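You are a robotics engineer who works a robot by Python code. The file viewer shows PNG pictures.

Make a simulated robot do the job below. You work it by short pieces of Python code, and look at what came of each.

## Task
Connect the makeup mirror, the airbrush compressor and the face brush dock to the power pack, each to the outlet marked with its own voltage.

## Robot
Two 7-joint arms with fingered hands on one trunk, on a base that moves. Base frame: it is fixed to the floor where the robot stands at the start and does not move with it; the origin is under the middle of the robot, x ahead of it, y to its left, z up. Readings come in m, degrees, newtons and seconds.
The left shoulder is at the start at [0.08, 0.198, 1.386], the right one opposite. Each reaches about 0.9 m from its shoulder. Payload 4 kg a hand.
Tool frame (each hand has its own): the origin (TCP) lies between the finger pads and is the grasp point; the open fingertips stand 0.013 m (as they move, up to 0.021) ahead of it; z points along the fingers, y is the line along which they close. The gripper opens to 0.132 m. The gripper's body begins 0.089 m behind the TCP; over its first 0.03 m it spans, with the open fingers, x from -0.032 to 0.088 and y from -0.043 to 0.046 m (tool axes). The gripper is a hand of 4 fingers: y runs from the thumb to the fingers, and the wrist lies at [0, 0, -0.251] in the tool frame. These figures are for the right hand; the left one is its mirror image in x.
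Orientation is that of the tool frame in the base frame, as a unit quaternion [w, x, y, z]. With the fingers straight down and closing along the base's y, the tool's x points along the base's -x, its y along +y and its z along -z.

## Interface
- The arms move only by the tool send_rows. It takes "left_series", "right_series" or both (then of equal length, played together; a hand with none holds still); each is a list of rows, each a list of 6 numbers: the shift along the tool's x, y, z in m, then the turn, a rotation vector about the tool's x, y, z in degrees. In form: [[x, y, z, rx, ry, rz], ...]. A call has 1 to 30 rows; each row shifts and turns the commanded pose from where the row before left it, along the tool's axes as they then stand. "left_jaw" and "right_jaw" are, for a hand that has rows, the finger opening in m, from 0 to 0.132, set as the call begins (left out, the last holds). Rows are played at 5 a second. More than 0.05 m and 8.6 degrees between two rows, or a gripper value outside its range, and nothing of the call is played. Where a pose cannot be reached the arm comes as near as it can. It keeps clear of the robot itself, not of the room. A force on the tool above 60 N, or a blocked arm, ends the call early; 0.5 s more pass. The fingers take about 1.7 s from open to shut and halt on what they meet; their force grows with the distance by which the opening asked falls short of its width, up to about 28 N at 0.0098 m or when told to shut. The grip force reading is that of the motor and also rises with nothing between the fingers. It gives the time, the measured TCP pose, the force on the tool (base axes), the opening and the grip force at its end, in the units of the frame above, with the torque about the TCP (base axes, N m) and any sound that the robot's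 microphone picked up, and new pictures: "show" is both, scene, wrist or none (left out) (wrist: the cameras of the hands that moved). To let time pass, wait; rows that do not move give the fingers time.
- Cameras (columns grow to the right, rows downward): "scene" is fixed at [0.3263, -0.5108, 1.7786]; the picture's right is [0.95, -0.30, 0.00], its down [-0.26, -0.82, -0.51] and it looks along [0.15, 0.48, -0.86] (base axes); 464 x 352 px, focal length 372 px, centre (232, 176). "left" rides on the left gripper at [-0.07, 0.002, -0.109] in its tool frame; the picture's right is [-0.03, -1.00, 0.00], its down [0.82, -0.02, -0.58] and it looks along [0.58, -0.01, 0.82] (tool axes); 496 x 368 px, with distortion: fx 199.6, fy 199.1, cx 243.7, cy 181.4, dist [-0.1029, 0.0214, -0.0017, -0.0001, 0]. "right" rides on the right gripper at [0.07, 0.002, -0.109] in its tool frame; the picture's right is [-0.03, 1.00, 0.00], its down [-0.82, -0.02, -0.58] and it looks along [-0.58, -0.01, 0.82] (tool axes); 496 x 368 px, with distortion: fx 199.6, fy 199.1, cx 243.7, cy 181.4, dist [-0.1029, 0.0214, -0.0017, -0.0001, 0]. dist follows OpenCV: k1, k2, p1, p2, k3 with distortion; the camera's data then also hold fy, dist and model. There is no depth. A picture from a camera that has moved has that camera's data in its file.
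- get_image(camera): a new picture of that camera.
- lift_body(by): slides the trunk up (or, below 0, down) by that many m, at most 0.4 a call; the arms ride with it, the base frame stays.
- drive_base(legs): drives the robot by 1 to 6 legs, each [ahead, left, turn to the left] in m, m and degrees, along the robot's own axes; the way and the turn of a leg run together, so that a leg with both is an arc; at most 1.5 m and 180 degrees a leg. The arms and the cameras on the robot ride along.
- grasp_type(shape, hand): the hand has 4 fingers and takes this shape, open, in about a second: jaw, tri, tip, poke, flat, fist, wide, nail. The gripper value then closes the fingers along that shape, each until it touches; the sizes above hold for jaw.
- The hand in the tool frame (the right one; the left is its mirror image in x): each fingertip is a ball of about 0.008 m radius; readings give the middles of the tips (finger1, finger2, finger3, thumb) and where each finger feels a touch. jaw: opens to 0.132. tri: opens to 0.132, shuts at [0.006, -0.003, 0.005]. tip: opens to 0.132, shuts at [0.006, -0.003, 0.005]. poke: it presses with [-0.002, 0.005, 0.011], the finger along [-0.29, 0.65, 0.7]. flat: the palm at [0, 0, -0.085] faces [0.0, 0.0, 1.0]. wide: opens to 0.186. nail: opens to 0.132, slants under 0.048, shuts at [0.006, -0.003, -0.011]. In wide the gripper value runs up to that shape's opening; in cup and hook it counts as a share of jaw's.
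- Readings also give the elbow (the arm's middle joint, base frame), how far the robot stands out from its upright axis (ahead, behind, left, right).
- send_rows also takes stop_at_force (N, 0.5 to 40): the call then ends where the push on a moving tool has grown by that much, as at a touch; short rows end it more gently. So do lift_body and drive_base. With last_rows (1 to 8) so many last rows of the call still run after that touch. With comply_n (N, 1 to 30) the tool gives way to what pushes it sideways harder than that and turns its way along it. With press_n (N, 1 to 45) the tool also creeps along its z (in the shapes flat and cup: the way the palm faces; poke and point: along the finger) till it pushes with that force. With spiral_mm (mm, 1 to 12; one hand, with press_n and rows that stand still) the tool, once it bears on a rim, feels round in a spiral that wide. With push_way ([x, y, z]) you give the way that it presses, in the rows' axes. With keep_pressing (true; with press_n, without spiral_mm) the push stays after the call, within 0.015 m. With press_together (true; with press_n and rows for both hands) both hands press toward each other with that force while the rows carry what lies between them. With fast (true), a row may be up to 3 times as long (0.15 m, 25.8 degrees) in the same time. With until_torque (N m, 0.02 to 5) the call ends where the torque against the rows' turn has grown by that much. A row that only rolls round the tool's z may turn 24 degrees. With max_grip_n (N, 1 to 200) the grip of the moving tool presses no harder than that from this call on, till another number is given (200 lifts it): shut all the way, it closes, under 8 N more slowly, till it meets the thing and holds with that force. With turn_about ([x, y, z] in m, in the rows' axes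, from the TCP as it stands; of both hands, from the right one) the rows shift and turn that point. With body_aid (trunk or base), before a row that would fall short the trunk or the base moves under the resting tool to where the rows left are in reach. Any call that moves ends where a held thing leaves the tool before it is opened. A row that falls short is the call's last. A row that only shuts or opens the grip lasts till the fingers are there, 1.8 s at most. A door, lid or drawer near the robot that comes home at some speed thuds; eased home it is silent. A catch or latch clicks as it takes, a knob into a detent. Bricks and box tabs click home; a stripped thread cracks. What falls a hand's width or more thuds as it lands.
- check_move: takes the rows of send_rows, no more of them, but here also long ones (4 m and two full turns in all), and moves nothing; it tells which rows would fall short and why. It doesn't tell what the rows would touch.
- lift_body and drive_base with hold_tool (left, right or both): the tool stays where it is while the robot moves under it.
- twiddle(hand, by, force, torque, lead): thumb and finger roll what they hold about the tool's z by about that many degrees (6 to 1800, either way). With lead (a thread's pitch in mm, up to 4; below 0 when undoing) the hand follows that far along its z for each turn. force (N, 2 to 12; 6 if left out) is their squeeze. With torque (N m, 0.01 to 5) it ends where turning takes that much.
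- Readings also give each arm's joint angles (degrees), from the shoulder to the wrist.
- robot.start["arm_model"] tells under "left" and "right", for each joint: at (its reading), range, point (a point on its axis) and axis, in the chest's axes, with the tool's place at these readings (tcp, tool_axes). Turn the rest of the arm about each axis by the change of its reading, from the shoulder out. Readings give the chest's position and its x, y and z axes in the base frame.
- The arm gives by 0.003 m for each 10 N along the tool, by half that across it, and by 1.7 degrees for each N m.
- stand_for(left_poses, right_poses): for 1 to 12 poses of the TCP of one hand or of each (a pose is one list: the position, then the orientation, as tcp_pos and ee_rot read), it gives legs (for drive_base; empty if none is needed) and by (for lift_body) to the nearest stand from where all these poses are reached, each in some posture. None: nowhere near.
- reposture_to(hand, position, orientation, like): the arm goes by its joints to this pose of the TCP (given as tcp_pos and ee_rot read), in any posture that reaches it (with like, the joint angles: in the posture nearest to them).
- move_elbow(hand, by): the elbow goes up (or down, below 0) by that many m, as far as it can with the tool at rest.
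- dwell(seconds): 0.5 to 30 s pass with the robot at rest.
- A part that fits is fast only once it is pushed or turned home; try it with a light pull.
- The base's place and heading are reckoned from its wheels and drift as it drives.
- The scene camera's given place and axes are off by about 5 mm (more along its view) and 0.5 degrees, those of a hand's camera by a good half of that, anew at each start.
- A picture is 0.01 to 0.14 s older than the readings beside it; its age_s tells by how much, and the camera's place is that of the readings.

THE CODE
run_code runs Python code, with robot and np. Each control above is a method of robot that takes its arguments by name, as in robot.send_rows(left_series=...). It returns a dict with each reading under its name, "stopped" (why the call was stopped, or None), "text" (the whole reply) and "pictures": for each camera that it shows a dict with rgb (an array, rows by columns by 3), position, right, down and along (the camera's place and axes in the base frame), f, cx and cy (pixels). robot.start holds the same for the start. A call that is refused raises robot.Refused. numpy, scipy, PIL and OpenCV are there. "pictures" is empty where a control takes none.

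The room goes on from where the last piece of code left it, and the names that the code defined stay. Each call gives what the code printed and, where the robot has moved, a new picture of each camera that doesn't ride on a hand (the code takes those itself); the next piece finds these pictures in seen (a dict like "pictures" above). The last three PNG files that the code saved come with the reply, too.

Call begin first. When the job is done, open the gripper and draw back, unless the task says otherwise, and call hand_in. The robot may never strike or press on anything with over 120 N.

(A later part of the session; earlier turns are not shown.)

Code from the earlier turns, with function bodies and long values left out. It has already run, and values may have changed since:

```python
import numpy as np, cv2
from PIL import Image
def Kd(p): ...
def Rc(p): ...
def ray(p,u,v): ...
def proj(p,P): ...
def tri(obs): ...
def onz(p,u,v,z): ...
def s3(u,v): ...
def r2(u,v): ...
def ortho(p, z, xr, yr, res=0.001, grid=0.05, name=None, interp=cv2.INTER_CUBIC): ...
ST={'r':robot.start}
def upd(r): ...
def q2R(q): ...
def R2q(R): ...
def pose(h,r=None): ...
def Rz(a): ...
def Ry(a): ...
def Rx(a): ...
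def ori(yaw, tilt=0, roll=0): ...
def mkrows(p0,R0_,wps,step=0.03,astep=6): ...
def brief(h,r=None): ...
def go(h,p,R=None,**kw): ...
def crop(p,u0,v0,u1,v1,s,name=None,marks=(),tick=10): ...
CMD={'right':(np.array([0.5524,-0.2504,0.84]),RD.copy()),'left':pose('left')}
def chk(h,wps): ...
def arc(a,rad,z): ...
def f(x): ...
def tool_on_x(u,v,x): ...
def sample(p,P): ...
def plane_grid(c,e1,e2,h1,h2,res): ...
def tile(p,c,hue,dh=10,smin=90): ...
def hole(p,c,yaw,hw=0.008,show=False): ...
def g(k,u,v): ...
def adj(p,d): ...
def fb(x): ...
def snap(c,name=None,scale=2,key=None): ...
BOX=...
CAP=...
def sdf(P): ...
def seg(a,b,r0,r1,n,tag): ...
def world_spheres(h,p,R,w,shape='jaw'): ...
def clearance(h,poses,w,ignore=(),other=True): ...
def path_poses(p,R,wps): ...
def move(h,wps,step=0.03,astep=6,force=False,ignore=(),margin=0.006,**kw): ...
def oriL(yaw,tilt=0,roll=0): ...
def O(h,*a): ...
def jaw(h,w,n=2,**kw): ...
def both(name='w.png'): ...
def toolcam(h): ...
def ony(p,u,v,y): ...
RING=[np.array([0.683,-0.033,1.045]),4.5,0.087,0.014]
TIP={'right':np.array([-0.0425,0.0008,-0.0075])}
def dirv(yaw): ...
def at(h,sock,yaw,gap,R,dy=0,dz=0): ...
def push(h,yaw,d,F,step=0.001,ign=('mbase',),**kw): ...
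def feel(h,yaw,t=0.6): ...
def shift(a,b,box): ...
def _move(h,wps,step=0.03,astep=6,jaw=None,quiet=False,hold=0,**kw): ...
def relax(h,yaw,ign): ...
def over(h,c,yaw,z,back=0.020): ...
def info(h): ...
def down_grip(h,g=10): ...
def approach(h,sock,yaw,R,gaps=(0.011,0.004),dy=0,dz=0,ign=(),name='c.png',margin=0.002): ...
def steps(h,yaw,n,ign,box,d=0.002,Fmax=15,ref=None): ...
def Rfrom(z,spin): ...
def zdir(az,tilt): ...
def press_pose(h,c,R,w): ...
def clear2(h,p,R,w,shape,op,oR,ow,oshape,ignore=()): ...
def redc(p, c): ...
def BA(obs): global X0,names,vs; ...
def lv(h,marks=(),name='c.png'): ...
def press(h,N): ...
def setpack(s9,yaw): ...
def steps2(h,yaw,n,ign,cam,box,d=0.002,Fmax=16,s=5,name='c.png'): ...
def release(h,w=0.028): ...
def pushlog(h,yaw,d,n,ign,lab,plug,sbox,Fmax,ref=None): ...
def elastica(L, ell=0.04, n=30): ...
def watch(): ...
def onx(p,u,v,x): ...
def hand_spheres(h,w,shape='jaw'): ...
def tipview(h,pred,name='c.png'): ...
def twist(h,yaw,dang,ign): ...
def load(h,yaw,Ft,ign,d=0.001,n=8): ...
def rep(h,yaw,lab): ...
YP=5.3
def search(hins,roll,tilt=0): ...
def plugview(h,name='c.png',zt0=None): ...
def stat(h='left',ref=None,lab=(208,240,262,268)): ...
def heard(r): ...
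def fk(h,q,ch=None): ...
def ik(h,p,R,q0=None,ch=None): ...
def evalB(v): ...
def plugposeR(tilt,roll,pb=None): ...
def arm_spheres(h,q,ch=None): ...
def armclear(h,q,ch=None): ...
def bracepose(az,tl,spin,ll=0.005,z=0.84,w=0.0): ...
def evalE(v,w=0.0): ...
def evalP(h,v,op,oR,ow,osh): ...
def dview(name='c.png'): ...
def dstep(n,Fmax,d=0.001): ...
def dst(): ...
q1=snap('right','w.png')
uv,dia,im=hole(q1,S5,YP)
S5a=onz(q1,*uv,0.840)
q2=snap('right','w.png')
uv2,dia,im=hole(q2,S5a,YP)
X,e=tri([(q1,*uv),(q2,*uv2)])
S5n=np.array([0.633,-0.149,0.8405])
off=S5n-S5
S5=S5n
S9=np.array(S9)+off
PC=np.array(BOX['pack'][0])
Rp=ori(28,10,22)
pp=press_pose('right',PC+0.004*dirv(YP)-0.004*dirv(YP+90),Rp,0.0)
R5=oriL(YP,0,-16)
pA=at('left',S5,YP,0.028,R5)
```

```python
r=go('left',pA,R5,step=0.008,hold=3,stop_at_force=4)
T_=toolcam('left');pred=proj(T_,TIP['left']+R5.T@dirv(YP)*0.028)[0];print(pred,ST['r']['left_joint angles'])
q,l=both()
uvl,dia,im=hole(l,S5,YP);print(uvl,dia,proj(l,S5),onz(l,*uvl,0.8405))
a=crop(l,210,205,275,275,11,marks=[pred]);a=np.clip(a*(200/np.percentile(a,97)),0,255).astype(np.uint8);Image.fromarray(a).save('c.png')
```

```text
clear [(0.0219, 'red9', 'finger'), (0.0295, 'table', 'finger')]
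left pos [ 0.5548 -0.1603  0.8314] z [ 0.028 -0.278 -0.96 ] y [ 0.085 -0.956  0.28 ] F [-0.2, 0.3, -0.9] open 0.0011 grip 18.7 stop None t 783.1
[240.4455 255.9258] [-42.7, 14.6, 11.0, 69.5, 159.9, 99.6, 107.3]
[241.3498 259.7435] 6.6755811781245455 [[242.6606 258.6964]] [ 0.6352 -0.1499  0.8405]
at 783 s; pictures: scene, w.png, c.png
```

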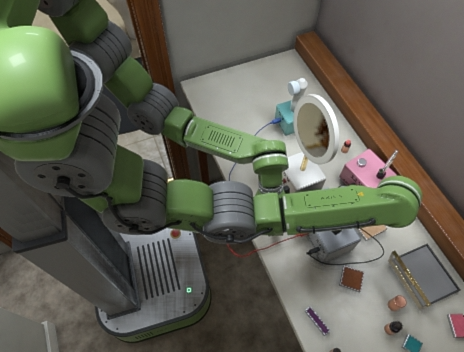

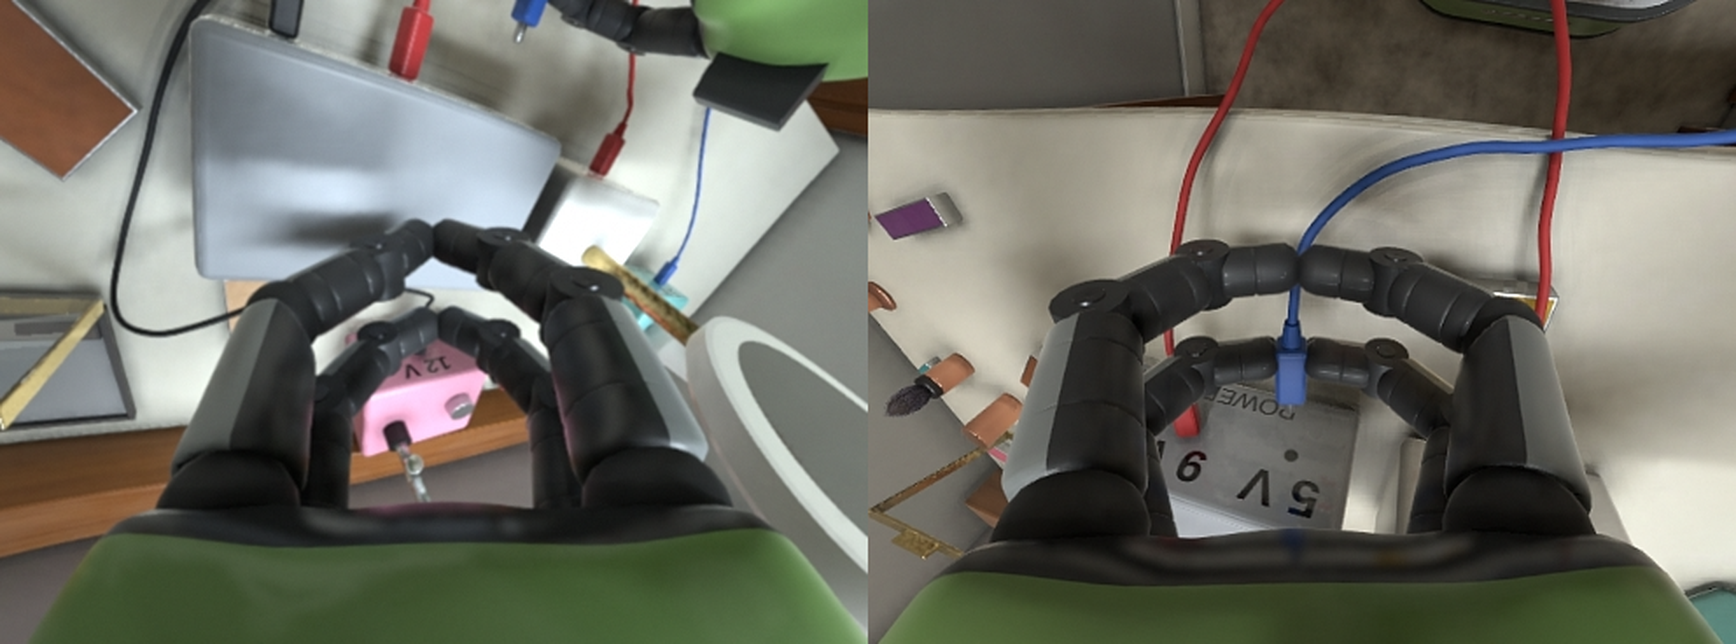

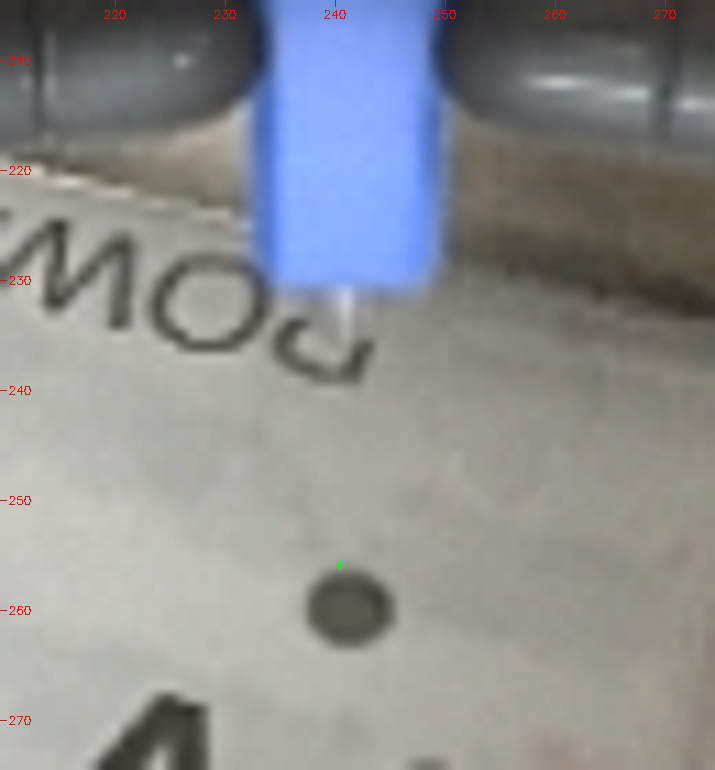

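```python
go('right',pp+[0,0,0.012],Rp,step=0.008,margin=0.004)
r=go('right',pp+[0,0,-0.006],Rp,step=0.002,margin=-0.03,ignore=('pack',),stop_at_force=3);info('right')
assert r['stopped']
press('right',14);info('right')
S5=np.array([0.6345,-0.1499,0.8405])
IG=('pack','red9')
q=approach('left',S5,YP,R5,gaps=(0.012,0.005),ign=IG)
qr_=snap('right','w.png');print(ST['r']['right_wrist_force'])
```

```text
clear [(0.012, 'pack', 'finger'), (0.0521, 'ring', 'prox')]
right pos [ 0.7009 -0.1891  0.9092] z [-0.022  0.414 -0.91 ] y [-0.427  0.819  0.383] F [0.2, -0.2, 0.7] open 0.0 grip 5.1 stop None t 784.9
  clear [(0.0138, 'pack', 'prox'), (0.0563, 'red9', 'finger')]
right pos [ 0.7007 -0.1896  0.8993] z [-0.024  0.412 -0.911] y [-0.428  0.819  0.381] F [0.0, 0.1, 0.9] open 0.0 grip 5.2 stop stopped in row 8 (right hand): the force on the tool changed by as much as was asked; the commanded pose now lies on the row's line, as far along as the tool got t 787.0
 tips [[0.0179, 0.0057, 0.0056], [-0.0179, 0.0072, 0.0045], [-0.0175, -0.0041, 0.0045], [0.0187, -0.0045, 0.005]] touch None
right pos [ 0.7031 -0.1915  0.8979] z [-0.023  0.41  -0.912] y [-0.426  0.821  0.38 ] F [0.8, -2.0, 13.4] open 0.0 grip 5.2 stop None t 788.4
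 tips [[0.0176, 0.0078, 0.0056], [-0.0179, 0.0072, 0.0045], [-0.0175, -0.0041, 0.0045], [0.0192, -0.0029, 0.0037]] touch [None, None, None, [0.0216, -0.0013, 0.0097]]
  clear [(0.0287, 'red9', 'prox'), (0.0295, 'table', 'finger')]
left pos [ 0.5723 -0.1588  0.8332] z [ 0.028 -0.278 -0.96 ] y [ 0.085 -0.956  0.28 ] F [0.2, 0.5, 0.3] open 0.0011 grip 17.8 stop None t 789.9
pred [240.7415 244.3295]
  clear [(0.023, 'pack', 'prox'), (0.0279, 'mbase', 'prox')]
left pos [ 0.5786 -0.1572  0.8322] z [ 0.028 -0.278 -0.96 ] y [ 0.085 -0.956  0.28 ] F [0.4, 0.4, 0.2] open 0.0011 grip 17.7 stop None t 791.0
pred [240.8838 238.7657]
[0.4, -2.8, 12.4]
at 791 s; pictures: scene, c.png, w.png
```

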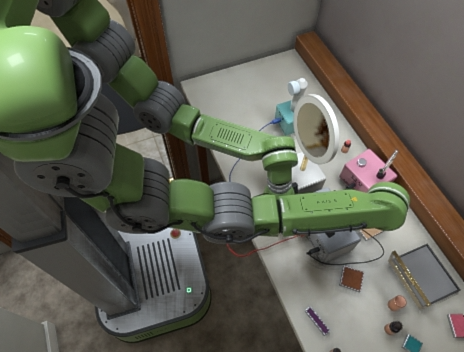

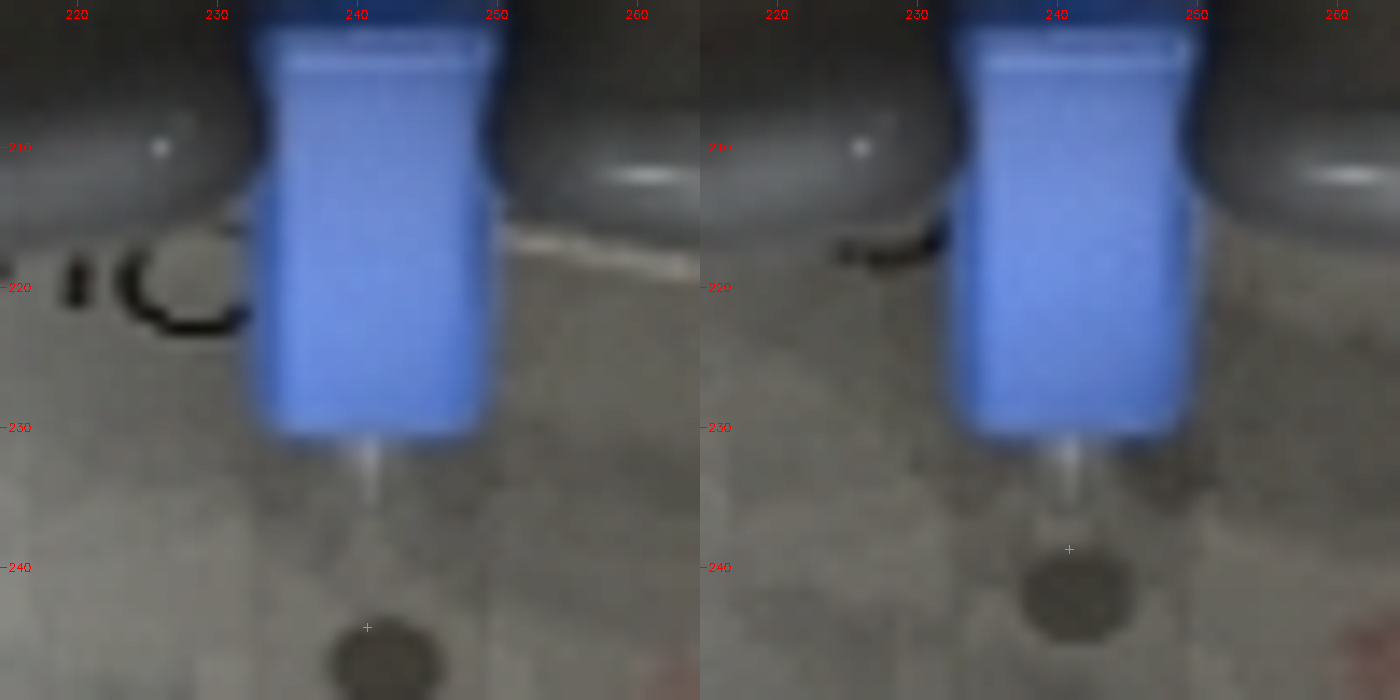

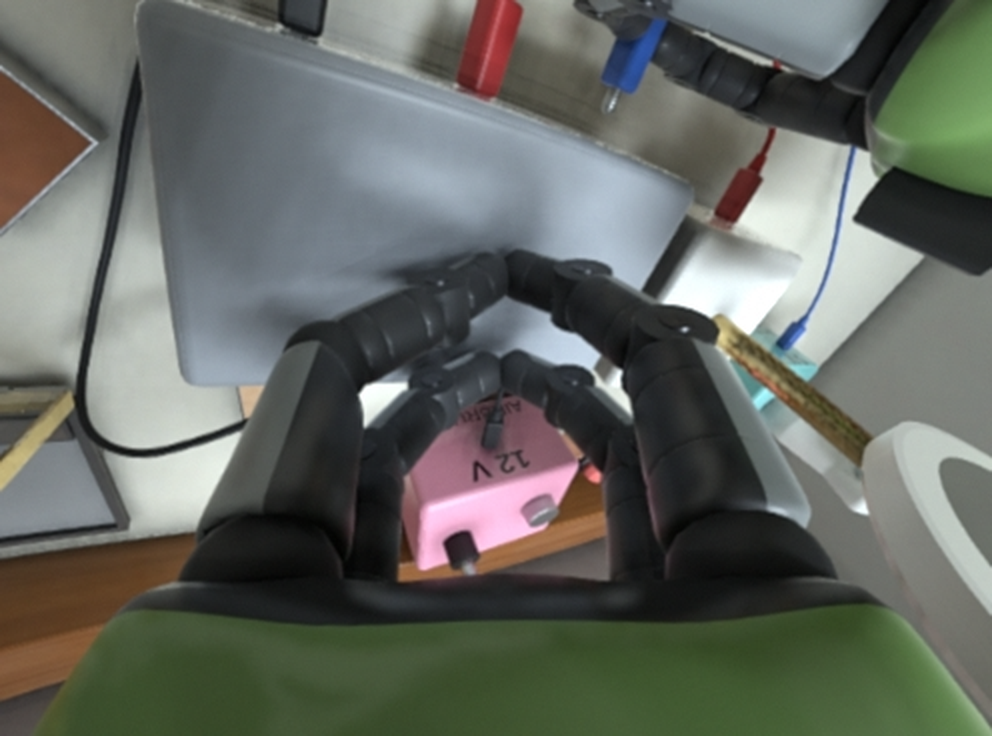

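```python
l=q
a=crop(qr_,215,0,355,110,8,'c.png',marks=proj(qr_,[S5,pose('left')[0]+pose('left')[1]@TIP['left'],S5+[0,0,0.04]]))
uvl,dia,im=hole(l,S5,YP);print(uvl,dia,proj(l,S5),onz(l,*uvl,0.8405))
print('tip model',pose('left')[0]+pose('left')[1]@TIP['left'])
print('tip tri',tri([(l,241,234.6),(qr_,304.2,55.5)]))
o=ortho(qr_,0.8805,(0.61,0.66),(-0.29,-0.11),0.0002,0.01,'w.png')
```

```text
[241.505  241.8703] 6.694627097507205 [[240.1319 242.9189]] [ 0.6327 -0.149   0.8405]
tip model [ 0.628  -0.1505  0.8392]
tip tri (array([ 0.624 , -0.1498,  0.8412]), [array([0.4, 0.7]), array([-0.4, -0.7])])
at 791 s; pictures: c.png, w.png
```

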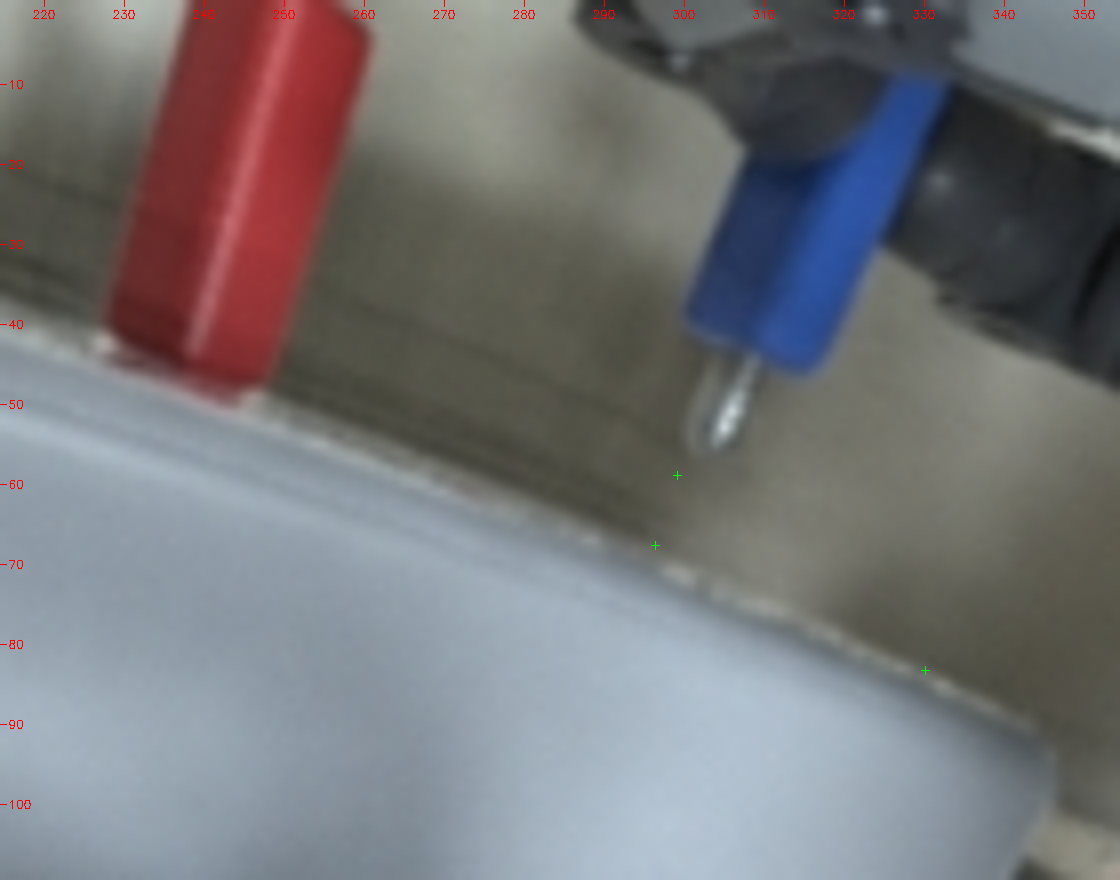

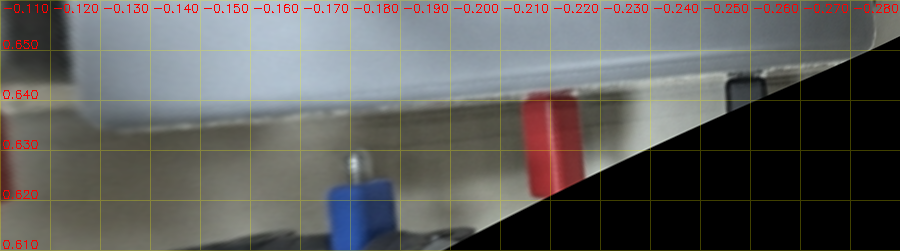

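```python
def pview(name='c.png'):
    l=snap('left');q=snap('right')
    a=crop(l,215,205,270,260,12);a=np.clip(a*(200/np.percentile(a,97)),0,255).astype(np.uint8)
    b=crop(q,272,25,327,80,12)
    Image.fromarray(np.hstack([a,b])).save(name);return l,q
go('left',CMD['left'][0]+0.006*dirv(YP)+[0,0.0002,0.0003],R5,step=0.002,hold=3,ignore=IG,margin=0.002)
l,q=pview()
```

```text
clear [(0.0171, 'pack', 'prox'), (0.0219, 'mbase', 'prox')]
left pos [ 0.5862 -0.158   0.8341] z [ 0.028 -0.278 -0.96 ] y [ 0.085 -0.956  0.28 ] F [0.3, -0.7, 0.9] open 0.0011 grip 18.0 stop None t 792.5
at 793 s; pictures: scene, c.png
```

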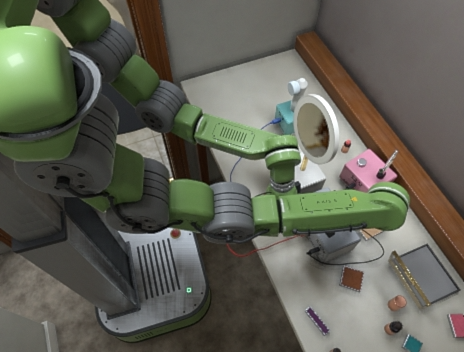

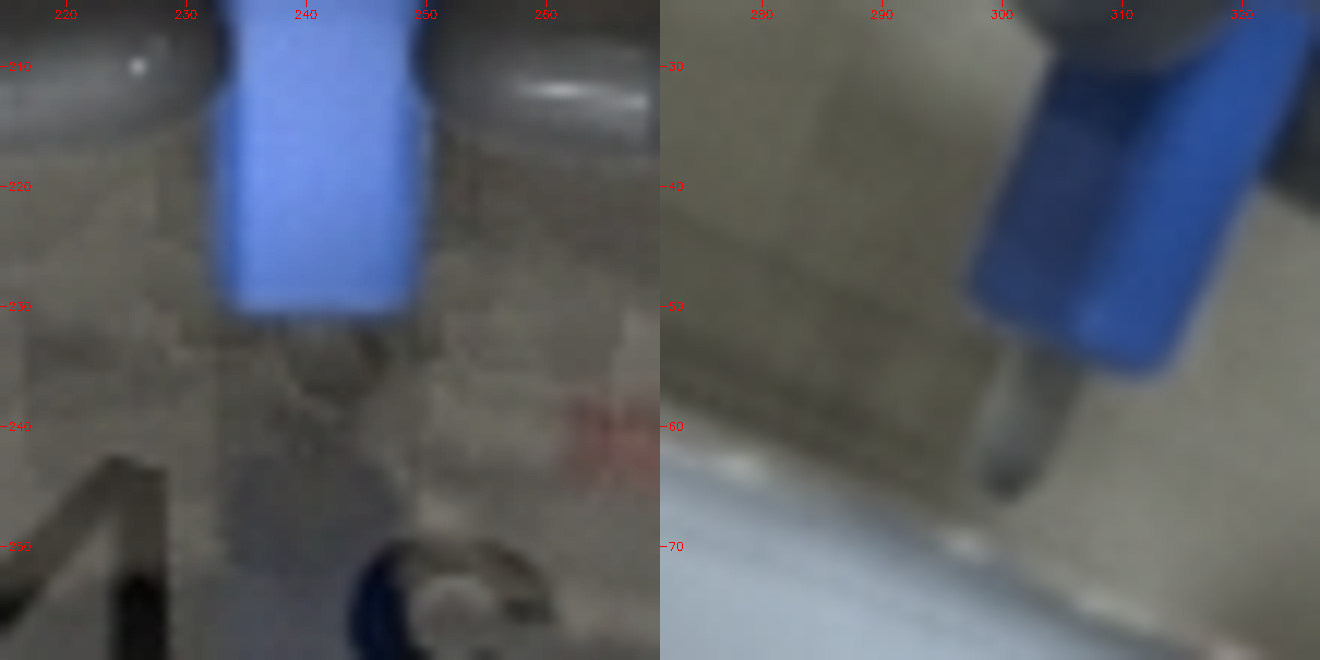

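```python
go('left',CMD['left'][0]+0.0006*dirv(YP+90)+[0,0,-0.0009],R5,step=0.002,hold=3,ignore=IG,margin=0.002)
l0,q0=pview('w.png')
def pst():
    q=snap('right');l=snap('left')
    return 'plugR',shift(q0,q,(294,36,318,58)),'pack',shift(q0,q,(215,25,265,60)),'label',shift(l0,l,(208,240,264,266)),'plug',shift(l0,l,(231,214,251,233))
def pstep(n,Fmax,d=0.0015):
    for i in range(n):
        r=go('left',CMD['left'][0]+d*dirv(YP),step=0.001,ignore=IG,margin=-0.03,quiet=True,hold=3,force=True)
        F=np.array(r['left_mean force'])@Rz(YP)
        print(i,F.round(1),np.round(pose('left')[0],4),'R',r['right_wrist_force'],*pst(),heard(r),r['stopped'])
        if -np.sign(d)*F[0]>Fmax or heard(r) or r['stopped']:break
pstep(9,3.5)
pview()
```

```text
clear [(0.017, 'pack', 'prox'), (0.0218, 'mbase', 'prox')]
left pos [ 0.5835 -0.1567  0.8319] z [ 0.028 -0.278 -0.96 ] y [ 0.085 -0.956  0.28 ] F [0.3, 0.3, -0.1] open 0.0011 grip 18.2 stop None t 793.4
0 [ 0.1 -0.  -0. ] [ 0.5867 -0.1579  0.832 ] R [1.3, -2.6, 13.6] plugR (-1.5, 1.75, 0.97) pack (0.0, 0.0, 1.0) label (0.25, -1.0, 0.96) plug (0.0, 0.0, 1.0) [] None
1 [-0.  -0.2 -0.4] [ 0.5872 -0.1582  0.8324] R [1.7, -2.6, 13.4] plugR (-1.5, 3.0, 0.96) pack (0.0, 0.0, 1.0) label (0.25, -2.0, 0.96) plug (0.0, 0.0, 0.99) [] None
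2 [-0.8  0.9 -0.9] [ 0.5896 -0.1567  0.8332] R [0.3, -2.6, 13.2] plugR (-2.25, 4.75, 0.93) pack (0.0, -0.5, 0.99) label (0.25, -3.5, 0.9) plug (0.25, -0.25, 0.99) [] None
3 [-1.5  1.3 -1.3] [ 0.5897 -0.1567  0.8333] R [-0.1, -3.2, 13.7] plugR (-2.25, 5.0, 0.92) pack (0.0, -0.25, 0.98) label (0.5, -3.75, 0.9) plug (0.25, -0.25, 0.99) [] None
4 [-3.4  1.1 -0.9] [ 0.5911 -0.1566  0.8328] R [0.5, -3.4, 13.6] plugR (-3.25, 7.0, 0.88) pack (0.0, -0.25, 0.98) label (0.5, -5.0, 0.86) plug (0.5, -0.5, 0.99) [] None
5 [-5.2  2.  -1.1] [ 0.5913 -0.158   0.8317] R [0.3, -3.6, 13.0] plugR (-4.0, 8.5, 0.85) pack (0.0, -0.25, 0.97) label (1.0, -5.75, 0.83) plug (0.75, -0.75, 0.98) [] None
at 800 s; pictures: scene, w.png, c.png
```

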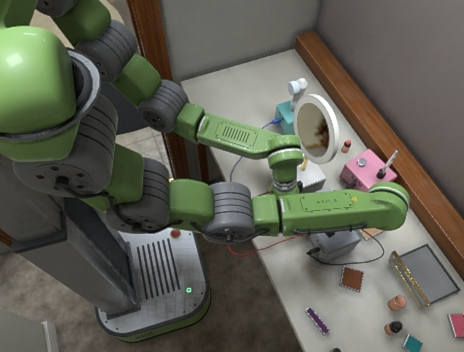

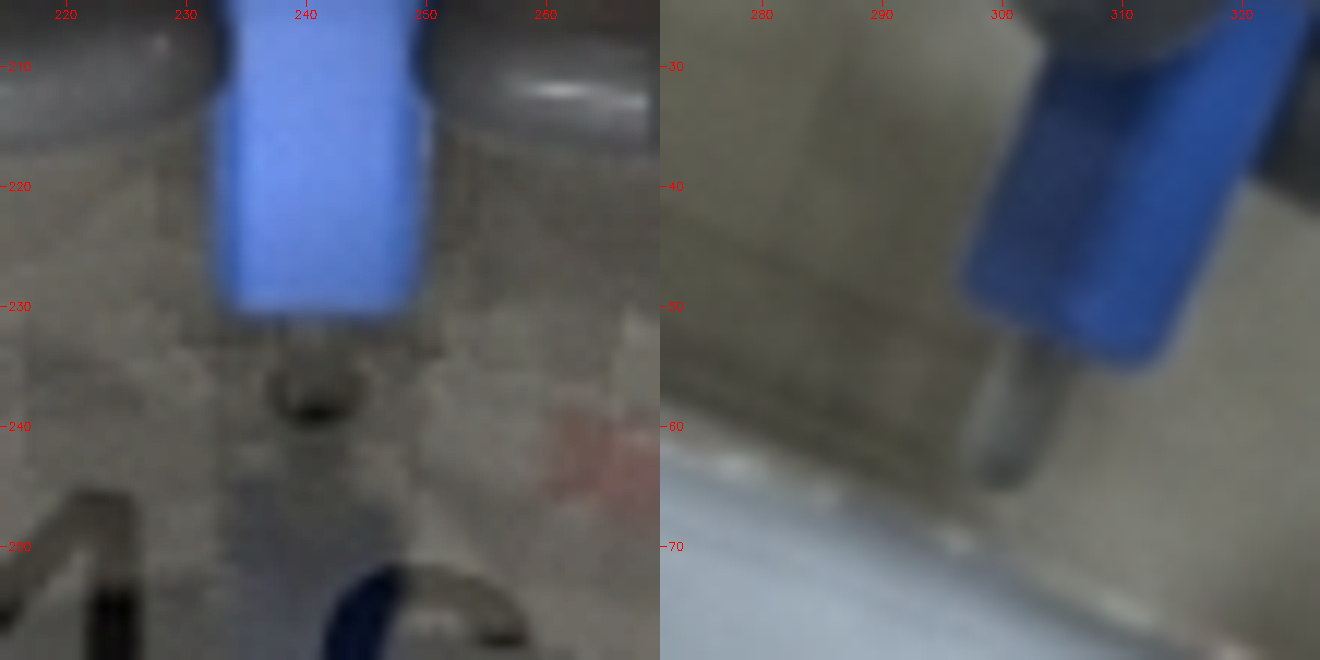

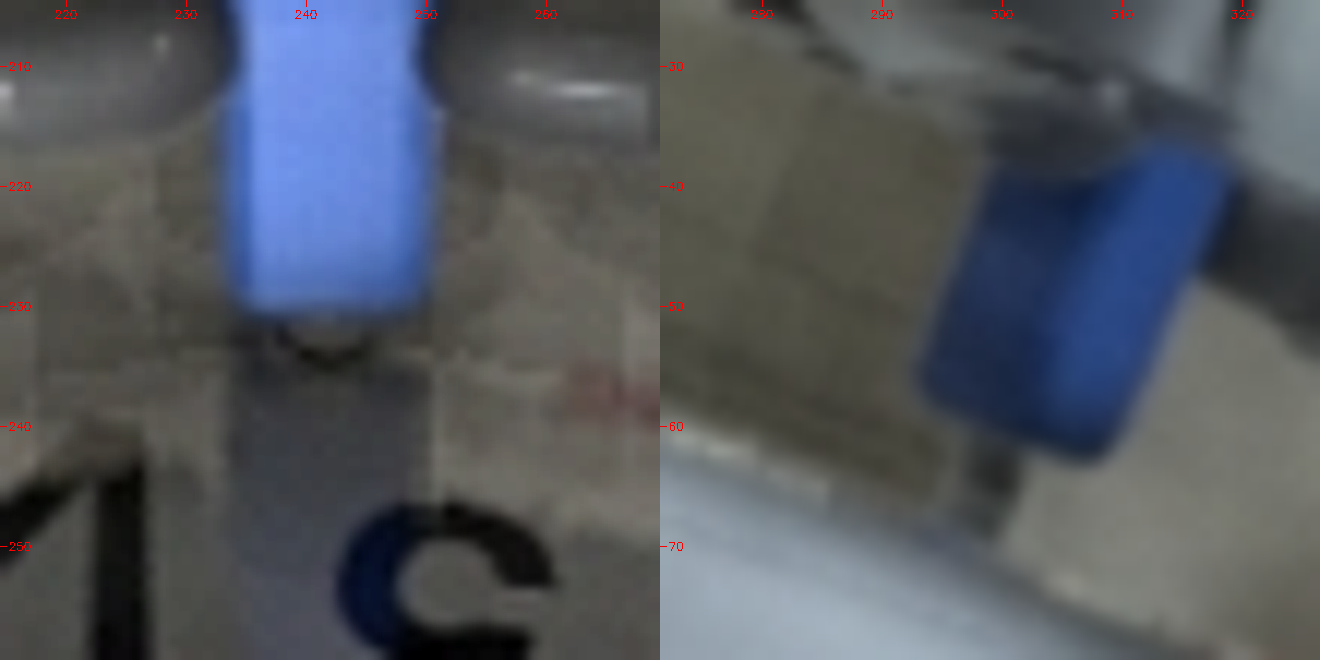

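```python
go('left',CMD['left'][0]+0.0008*dirv(YP+90)+[0,0,-0.0004],step=0.002,hold=2,ignore=IG,margin=-0.01,quiet=True)
pstep(6,8.5,0.001)
for a in (6,-7,4):
    r=twist('left',YP,a,IG);print('  ',*pst())
    if r['stopped']:break
pview()
```

```text
!! off by [-0.0035 -0.0034 -0.0015] 0.2
!! off by [-0.0043 -0.0033 -0.0015] 0.2
0 [-5.7  0.5  0.3] [ 0.5916 -0.1575  0.8312] R [0.5, -4.1, 12.7] plugR (-4.0, 8.25, 0.85) pack (0.0, -0.25, 0.98) label (0.25, -5.5, 0.83) plug (0.25, -0.75, 0.98) [] None
!! off by [-0.0041 -0.0029 -0.0018] 0.3
1 [-6.8  0.3  0.2] [ 0.5928 -0.157   0.8309] R [0.1, -3.3, 13.8] plugR (-4.25, 8.75, 0.84) pack (0.0, -0.25, 0.98) label (0.0, -5.5, 0.81) plug (0.25, -0.75, 0.97) [] None
!! off by [-0.0042 -0.0026 -0.0023] 0.1
2 [-8.2  0.2 -0.1] [ 0.5937 -0.1566  0.8304] R [0.0, -3.1, 12.3] plugR (-4.75, 9.5, 0.82) pack (0.0, 0.0, 0.97) label (0.25, -6.0, 0.79) plug (0.5, -1.5, 0.97) [] None
!! off by [-0.0049 -0.0027 -0.0025] 0.1
3 [-9.5  0.7 -0.7] [ 0.594  -0.1566  0.8302] R [1.6, -2.8, 12.5] plugR (-5.0, 9.75, 0.82) pack (0.0, 0.0, 0.97) label (0.25, -6.0, 0.78) plug (0.25, -2.0, 0.96) [] None
!! off by [-0.0042 -0.0015 -0.003 ] 0.4
twist 6 [-7.2 -0.1 -0.7] [] None
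   plugR (-4.75, 10.75, 0.79) pack (0.5, 0.25, 0.95) label (3.25, -6.75, 0.73) plug (0.75, -2.5, 0.96)
!! off by [-0.0057 -0.0022 -0.0019] 0.3
twist -7 [-6.7  0.5 -0.6] [] None
   plugR (-5.0, 11.0, 0.8) pack (0.5, 0.5, 0.96) label (-0.5, -7.0, 0.74) plug (0.25, -3.25, 0.96)
!! off by [-0.0051 -0.0034 -0.0018] 0.4
twist 4 [-7.1  0.8 -0.2] [] None
   plugR (-5.0, 11.5, 0.79) pack (0.5, 0.5, 0.96) label (1.75, -7.5, 0.76) plug (0.5, -3.25, 0.96)
at 809 s; pictures: scene, c.png
```

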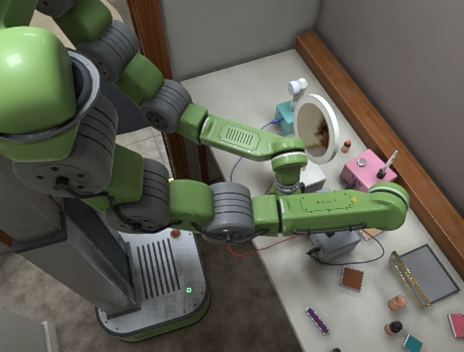

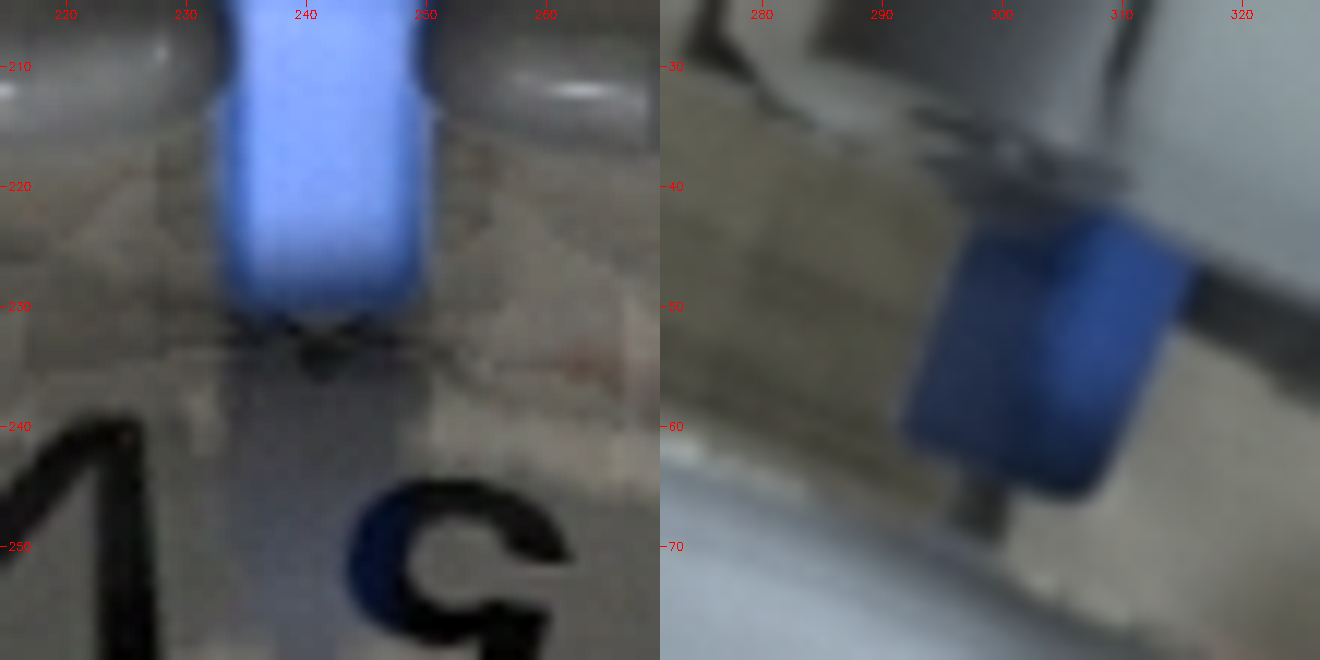

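```python
pstep(5,10.0,0.001)
for a in (-4,8,-8,4):
    r=twist('left',YP,a,IG);print('  ',*pst())
    if r['stopped']:break
pview();print(clearance('left',[pose('left')],0.0)[:4])
```

```text
!! off by [-0.0044 -0.002  -0.0017] 0.3
0 [-8.5  0.  -0.3] [ 0.5955 -0.1554  0.8309] R [1.9, -3.8, 12.7] plugR (-5.25, 12.5, 0.77) pack (0.25, 0.5, 0.95) label (1.5, -8.25, 0.74) plug (0.5, -3.75, 0.96) [] None
!! off by [-0.0053 -0.0021 -0.0017] 0.3
1 [-8.2  0.1 -0.4] [ 0.5956 -0.1554  0.8309] R [1.9, -3.4, 12.1] plugR (-5.25, 12.5, 0.77) pack (0.5, 0.5, 0.96) label (1.5, -8.25, 0.74) plug (0.5, -3.75, 0.96) [] None
!! off by [-0.0056 -0.0042 -0.0016] 0.3
2 [-9.8  0.9 -0.1] [ 0.5963 -0.1574  0.831 ] R [1.5, -3.0, 13.4] plugR (-5.0, 12.5, 0.68) pack (0.75, 0.25, 0.95) label (1.75, -8.75, 0.7) plug (0.75, -4.25, 0.96) [] None
!! off by [-0.0057 -0.002  -0.0022] 0.3
3 [-9.3  0.7  0.4] [ 0.5972 -0.1551  0.8304] R [1.1, -3.1, 13.0] plugR (-5.5, 14.0, 0.64) pack (0.75, 0.25, 0.95) label (1.75, -10.0, 0.66) plug (0.5, -5.75, 0.96) ['heard: snap'] None
!! off by [-0.0053 -0.0027 -0.0024] 0.3
twist -4 [-9.6  1.2 -0.3] [] None
   plugR (-3.75, -14.0, 0.76) pack (0.75, 0.25, 0.93) label (-0.5, -11.0, 0.57) plug (0.25, -6.25, 0.96)
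!! off by [-0.0044 -0.002  -0.0013] 0.4
twist 8 [-8.   0.8  0.4] [] None
   plugR (-4.75, 14.0, 0.69) pack (0.75, -0.25, 0.94) label (4.0, -11.75, 0.63) plug (0.75, -6.25, 0.96)
!! off by [-0.0049 -0.0015 -0.0011] 0.1
twist -8 [-9.2  1.7  0.5] [] None
   plugR (-2.75, -14.0, 0.76) pack (1.0, 0.25, 0.94) label (-0.75, -11.75, 0.59) plug (0.25, -6.5, 0.96)
!! off by [-0.005  -0.0015 -0.0011] 0.2
twist 4 [-7.8  0.6  1.3] [] None
   plugR (-4.75, 14.0, 0.72) pack (0.75, 0.0, 0.94) label (2.0, -11.75, 0.64) plug (0.75, -6.5, 0.96)
[(0.0049, 'pack', 'prox'), (0.0109, 'mbase', 'prox'), (0.0119, 'red9', 'finger'), (0.0282, 'otherarm', 'body')]
at 818 s; pictures: scene, c.png
```

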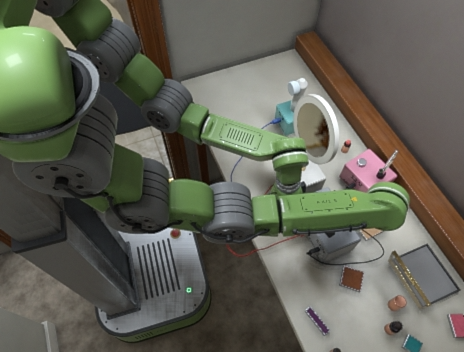

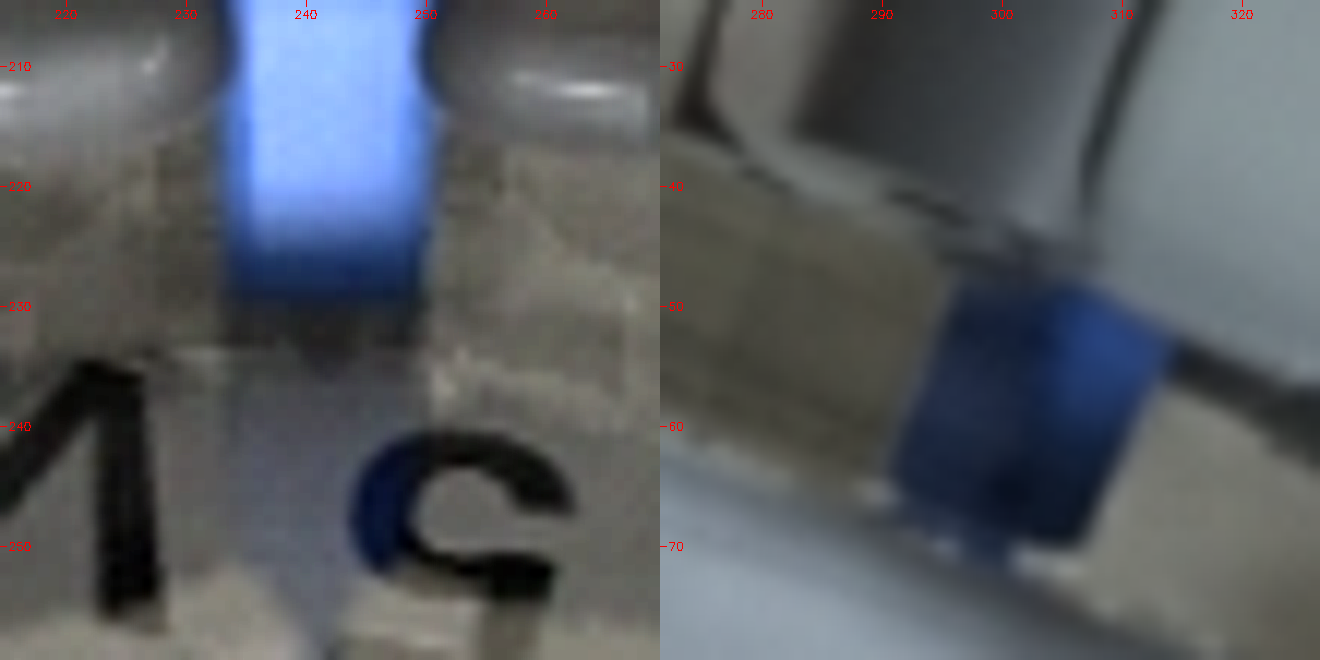

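```python
l0,q0=pview('w.png')
pstep(3,10.5,0.001)
relax('left',YP,IG)
release('left',0.024)
print(*pst());pview();print(clearance('left',[pose('left')],0.024)[:4])
```

```text
!! off by [-0.0059 -0.0015 -0.0013] 0.2
0 [-9.4  1.8  2.4] [ 0.598  -0.1546  0.8313] R [1.4, -3.3, 12.5] plugR (-0.5, 0.0, 1.0) pack (0.0, 0.0, 0.99) label (0.0, 0.25, 0.99) plug (0.0, 0.0, 1.0) [] None
!! off by [-0.0067 -0.0032 -0.0026] 0.2
1 [-11.3   2.4   2.5] [ 0.5982 -0.1562  0.83  ] R [1.5, -3.0, 12.9] plugR (-1.25, 0.25, 0.99) pack (0.0, 0.25, 1.0) label (0.0, 0.5, 0.98) plug (0.0, 0.25, 1.0) [] None
mean F [-11.17   2.76   3.04] M [0.02, -0.16, 0.07] pos [0.5982, -0.1562, 0.83]
!! off by [-0.0038 -0.0029 -0.0025] 0.3
mean F [-5.35  2.19  1.55] M [-0.02, -0.05, 0.04] pos [0.5981, -0.1561, 0.8302]
mean F [-2.05  2.64  0.66] M [-0.03, 0.0, 0.13] pos [0.5981, -0.1563, 0.8304]
mean F [1.43 2.01 2.01] M [-0.04, -0.06, 0.08] pos [0.598, -0.1561, 0.8302]
 grip 10.3 [1.0, 1.9, 2.1] None
 grip 7.1 [0.1, 1.8, 1.9] None
 grip 4.3 [1.4, 0.9, 2.6] None
 grip 2.2 [0.7, 1.5, 1.7] None
left pos [ 0.5978 -0.1567  0.8301] z [ 0.024 -0.226 -0.974] y [ 0.088 -0.97   0.227] F [-0.6, 0.5, -0.7] open 0.013 grip 0.2 stop None t 829.4
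left pos [ 0.5978 -0.1567  0.83  ] z [ 0.024 -0.226 -0.974] y [ 0.088 -0.97   0.227] F [0.3, 0.3, 0.6] open 0.0226 grip 0.0 stop None t 830.6
plugR (-1.25, -5.5, 0.95) pack (0.25, -0.5, 0.96) label (-0.25, 3.5, 0.82) plug (-0.25, 2.25, 0.99)
[(0.0014, 'red9', 'finger'), (0.0053, 'pack', 'prox'), (0.0107, 'mbase', 'prox'), (0.0251, 'table', 'finger')]
at 831 s; pictures: scene, w.png, c.png
```

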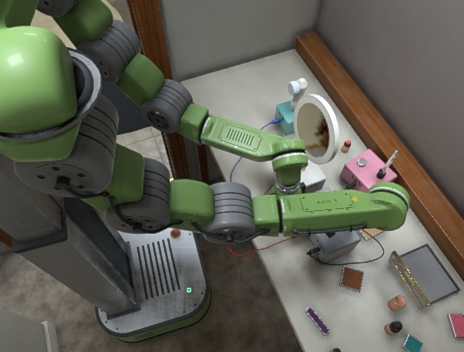

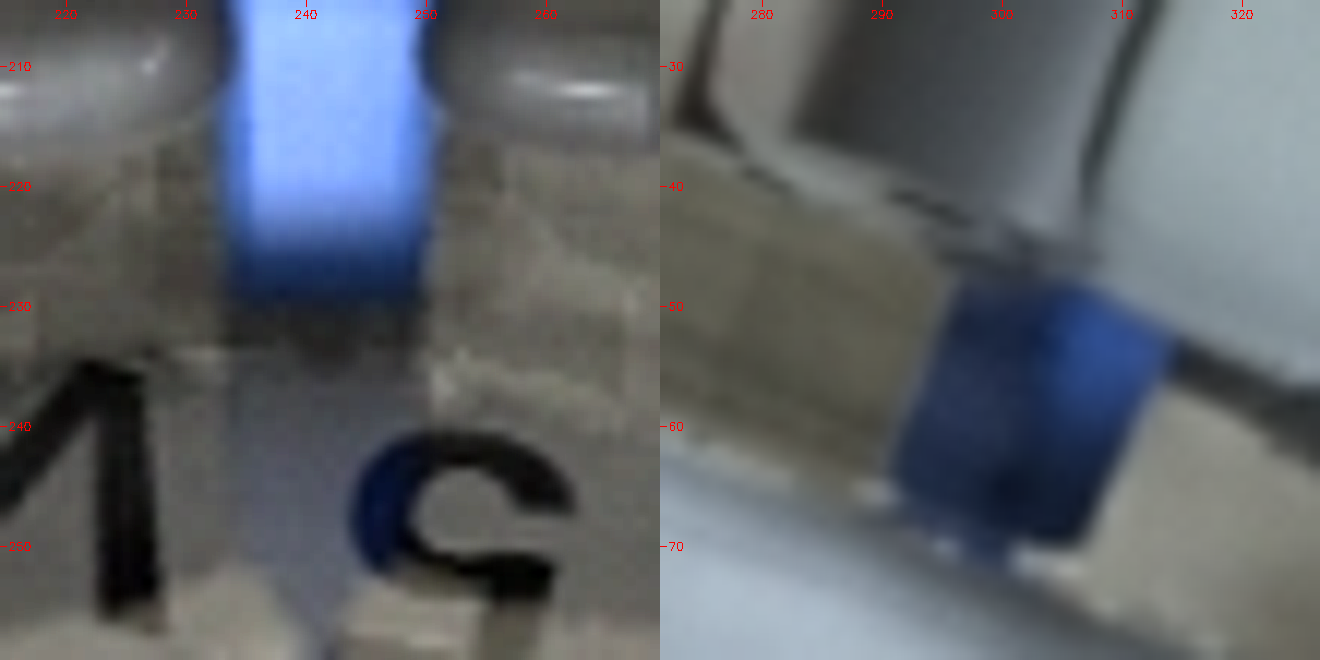

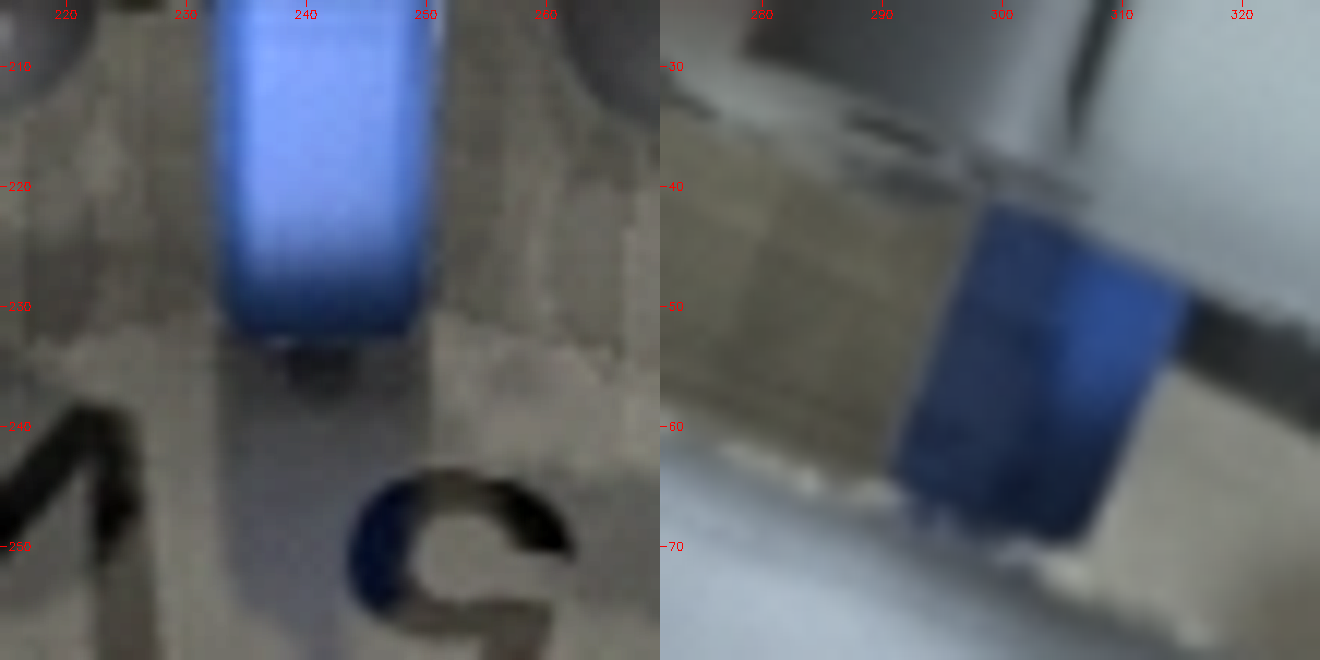

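```python
p,R=CMD['left']
r=move('left',[(p+[0,0.001,0.02]-0.002*dirv(YP),R),(p+[0,0.004,0.05]-0.02*dirv(YP),R),((0.555,-0.13,0.92),R)],step=0.008,margin=0.0,hold=2,stop_at_force=4)
q,l=both();crop(q,130,0,400,130,4,'c.png');
```

```text
clear [(0.0056, 'pack', 'finger'), (0.0095, 'mbase', 'prox')]
left pos [ 0.5528 -0.1323  0.9186] z [ 0.026 -0.226 -0.974] y [ 0.088 -0.97   0.227] F [0.2, 0.1, -0.2] open 0.0226 grip 0.1 stop None t 835.3
at 835 s; pictures: scene, w.png, c.png
```

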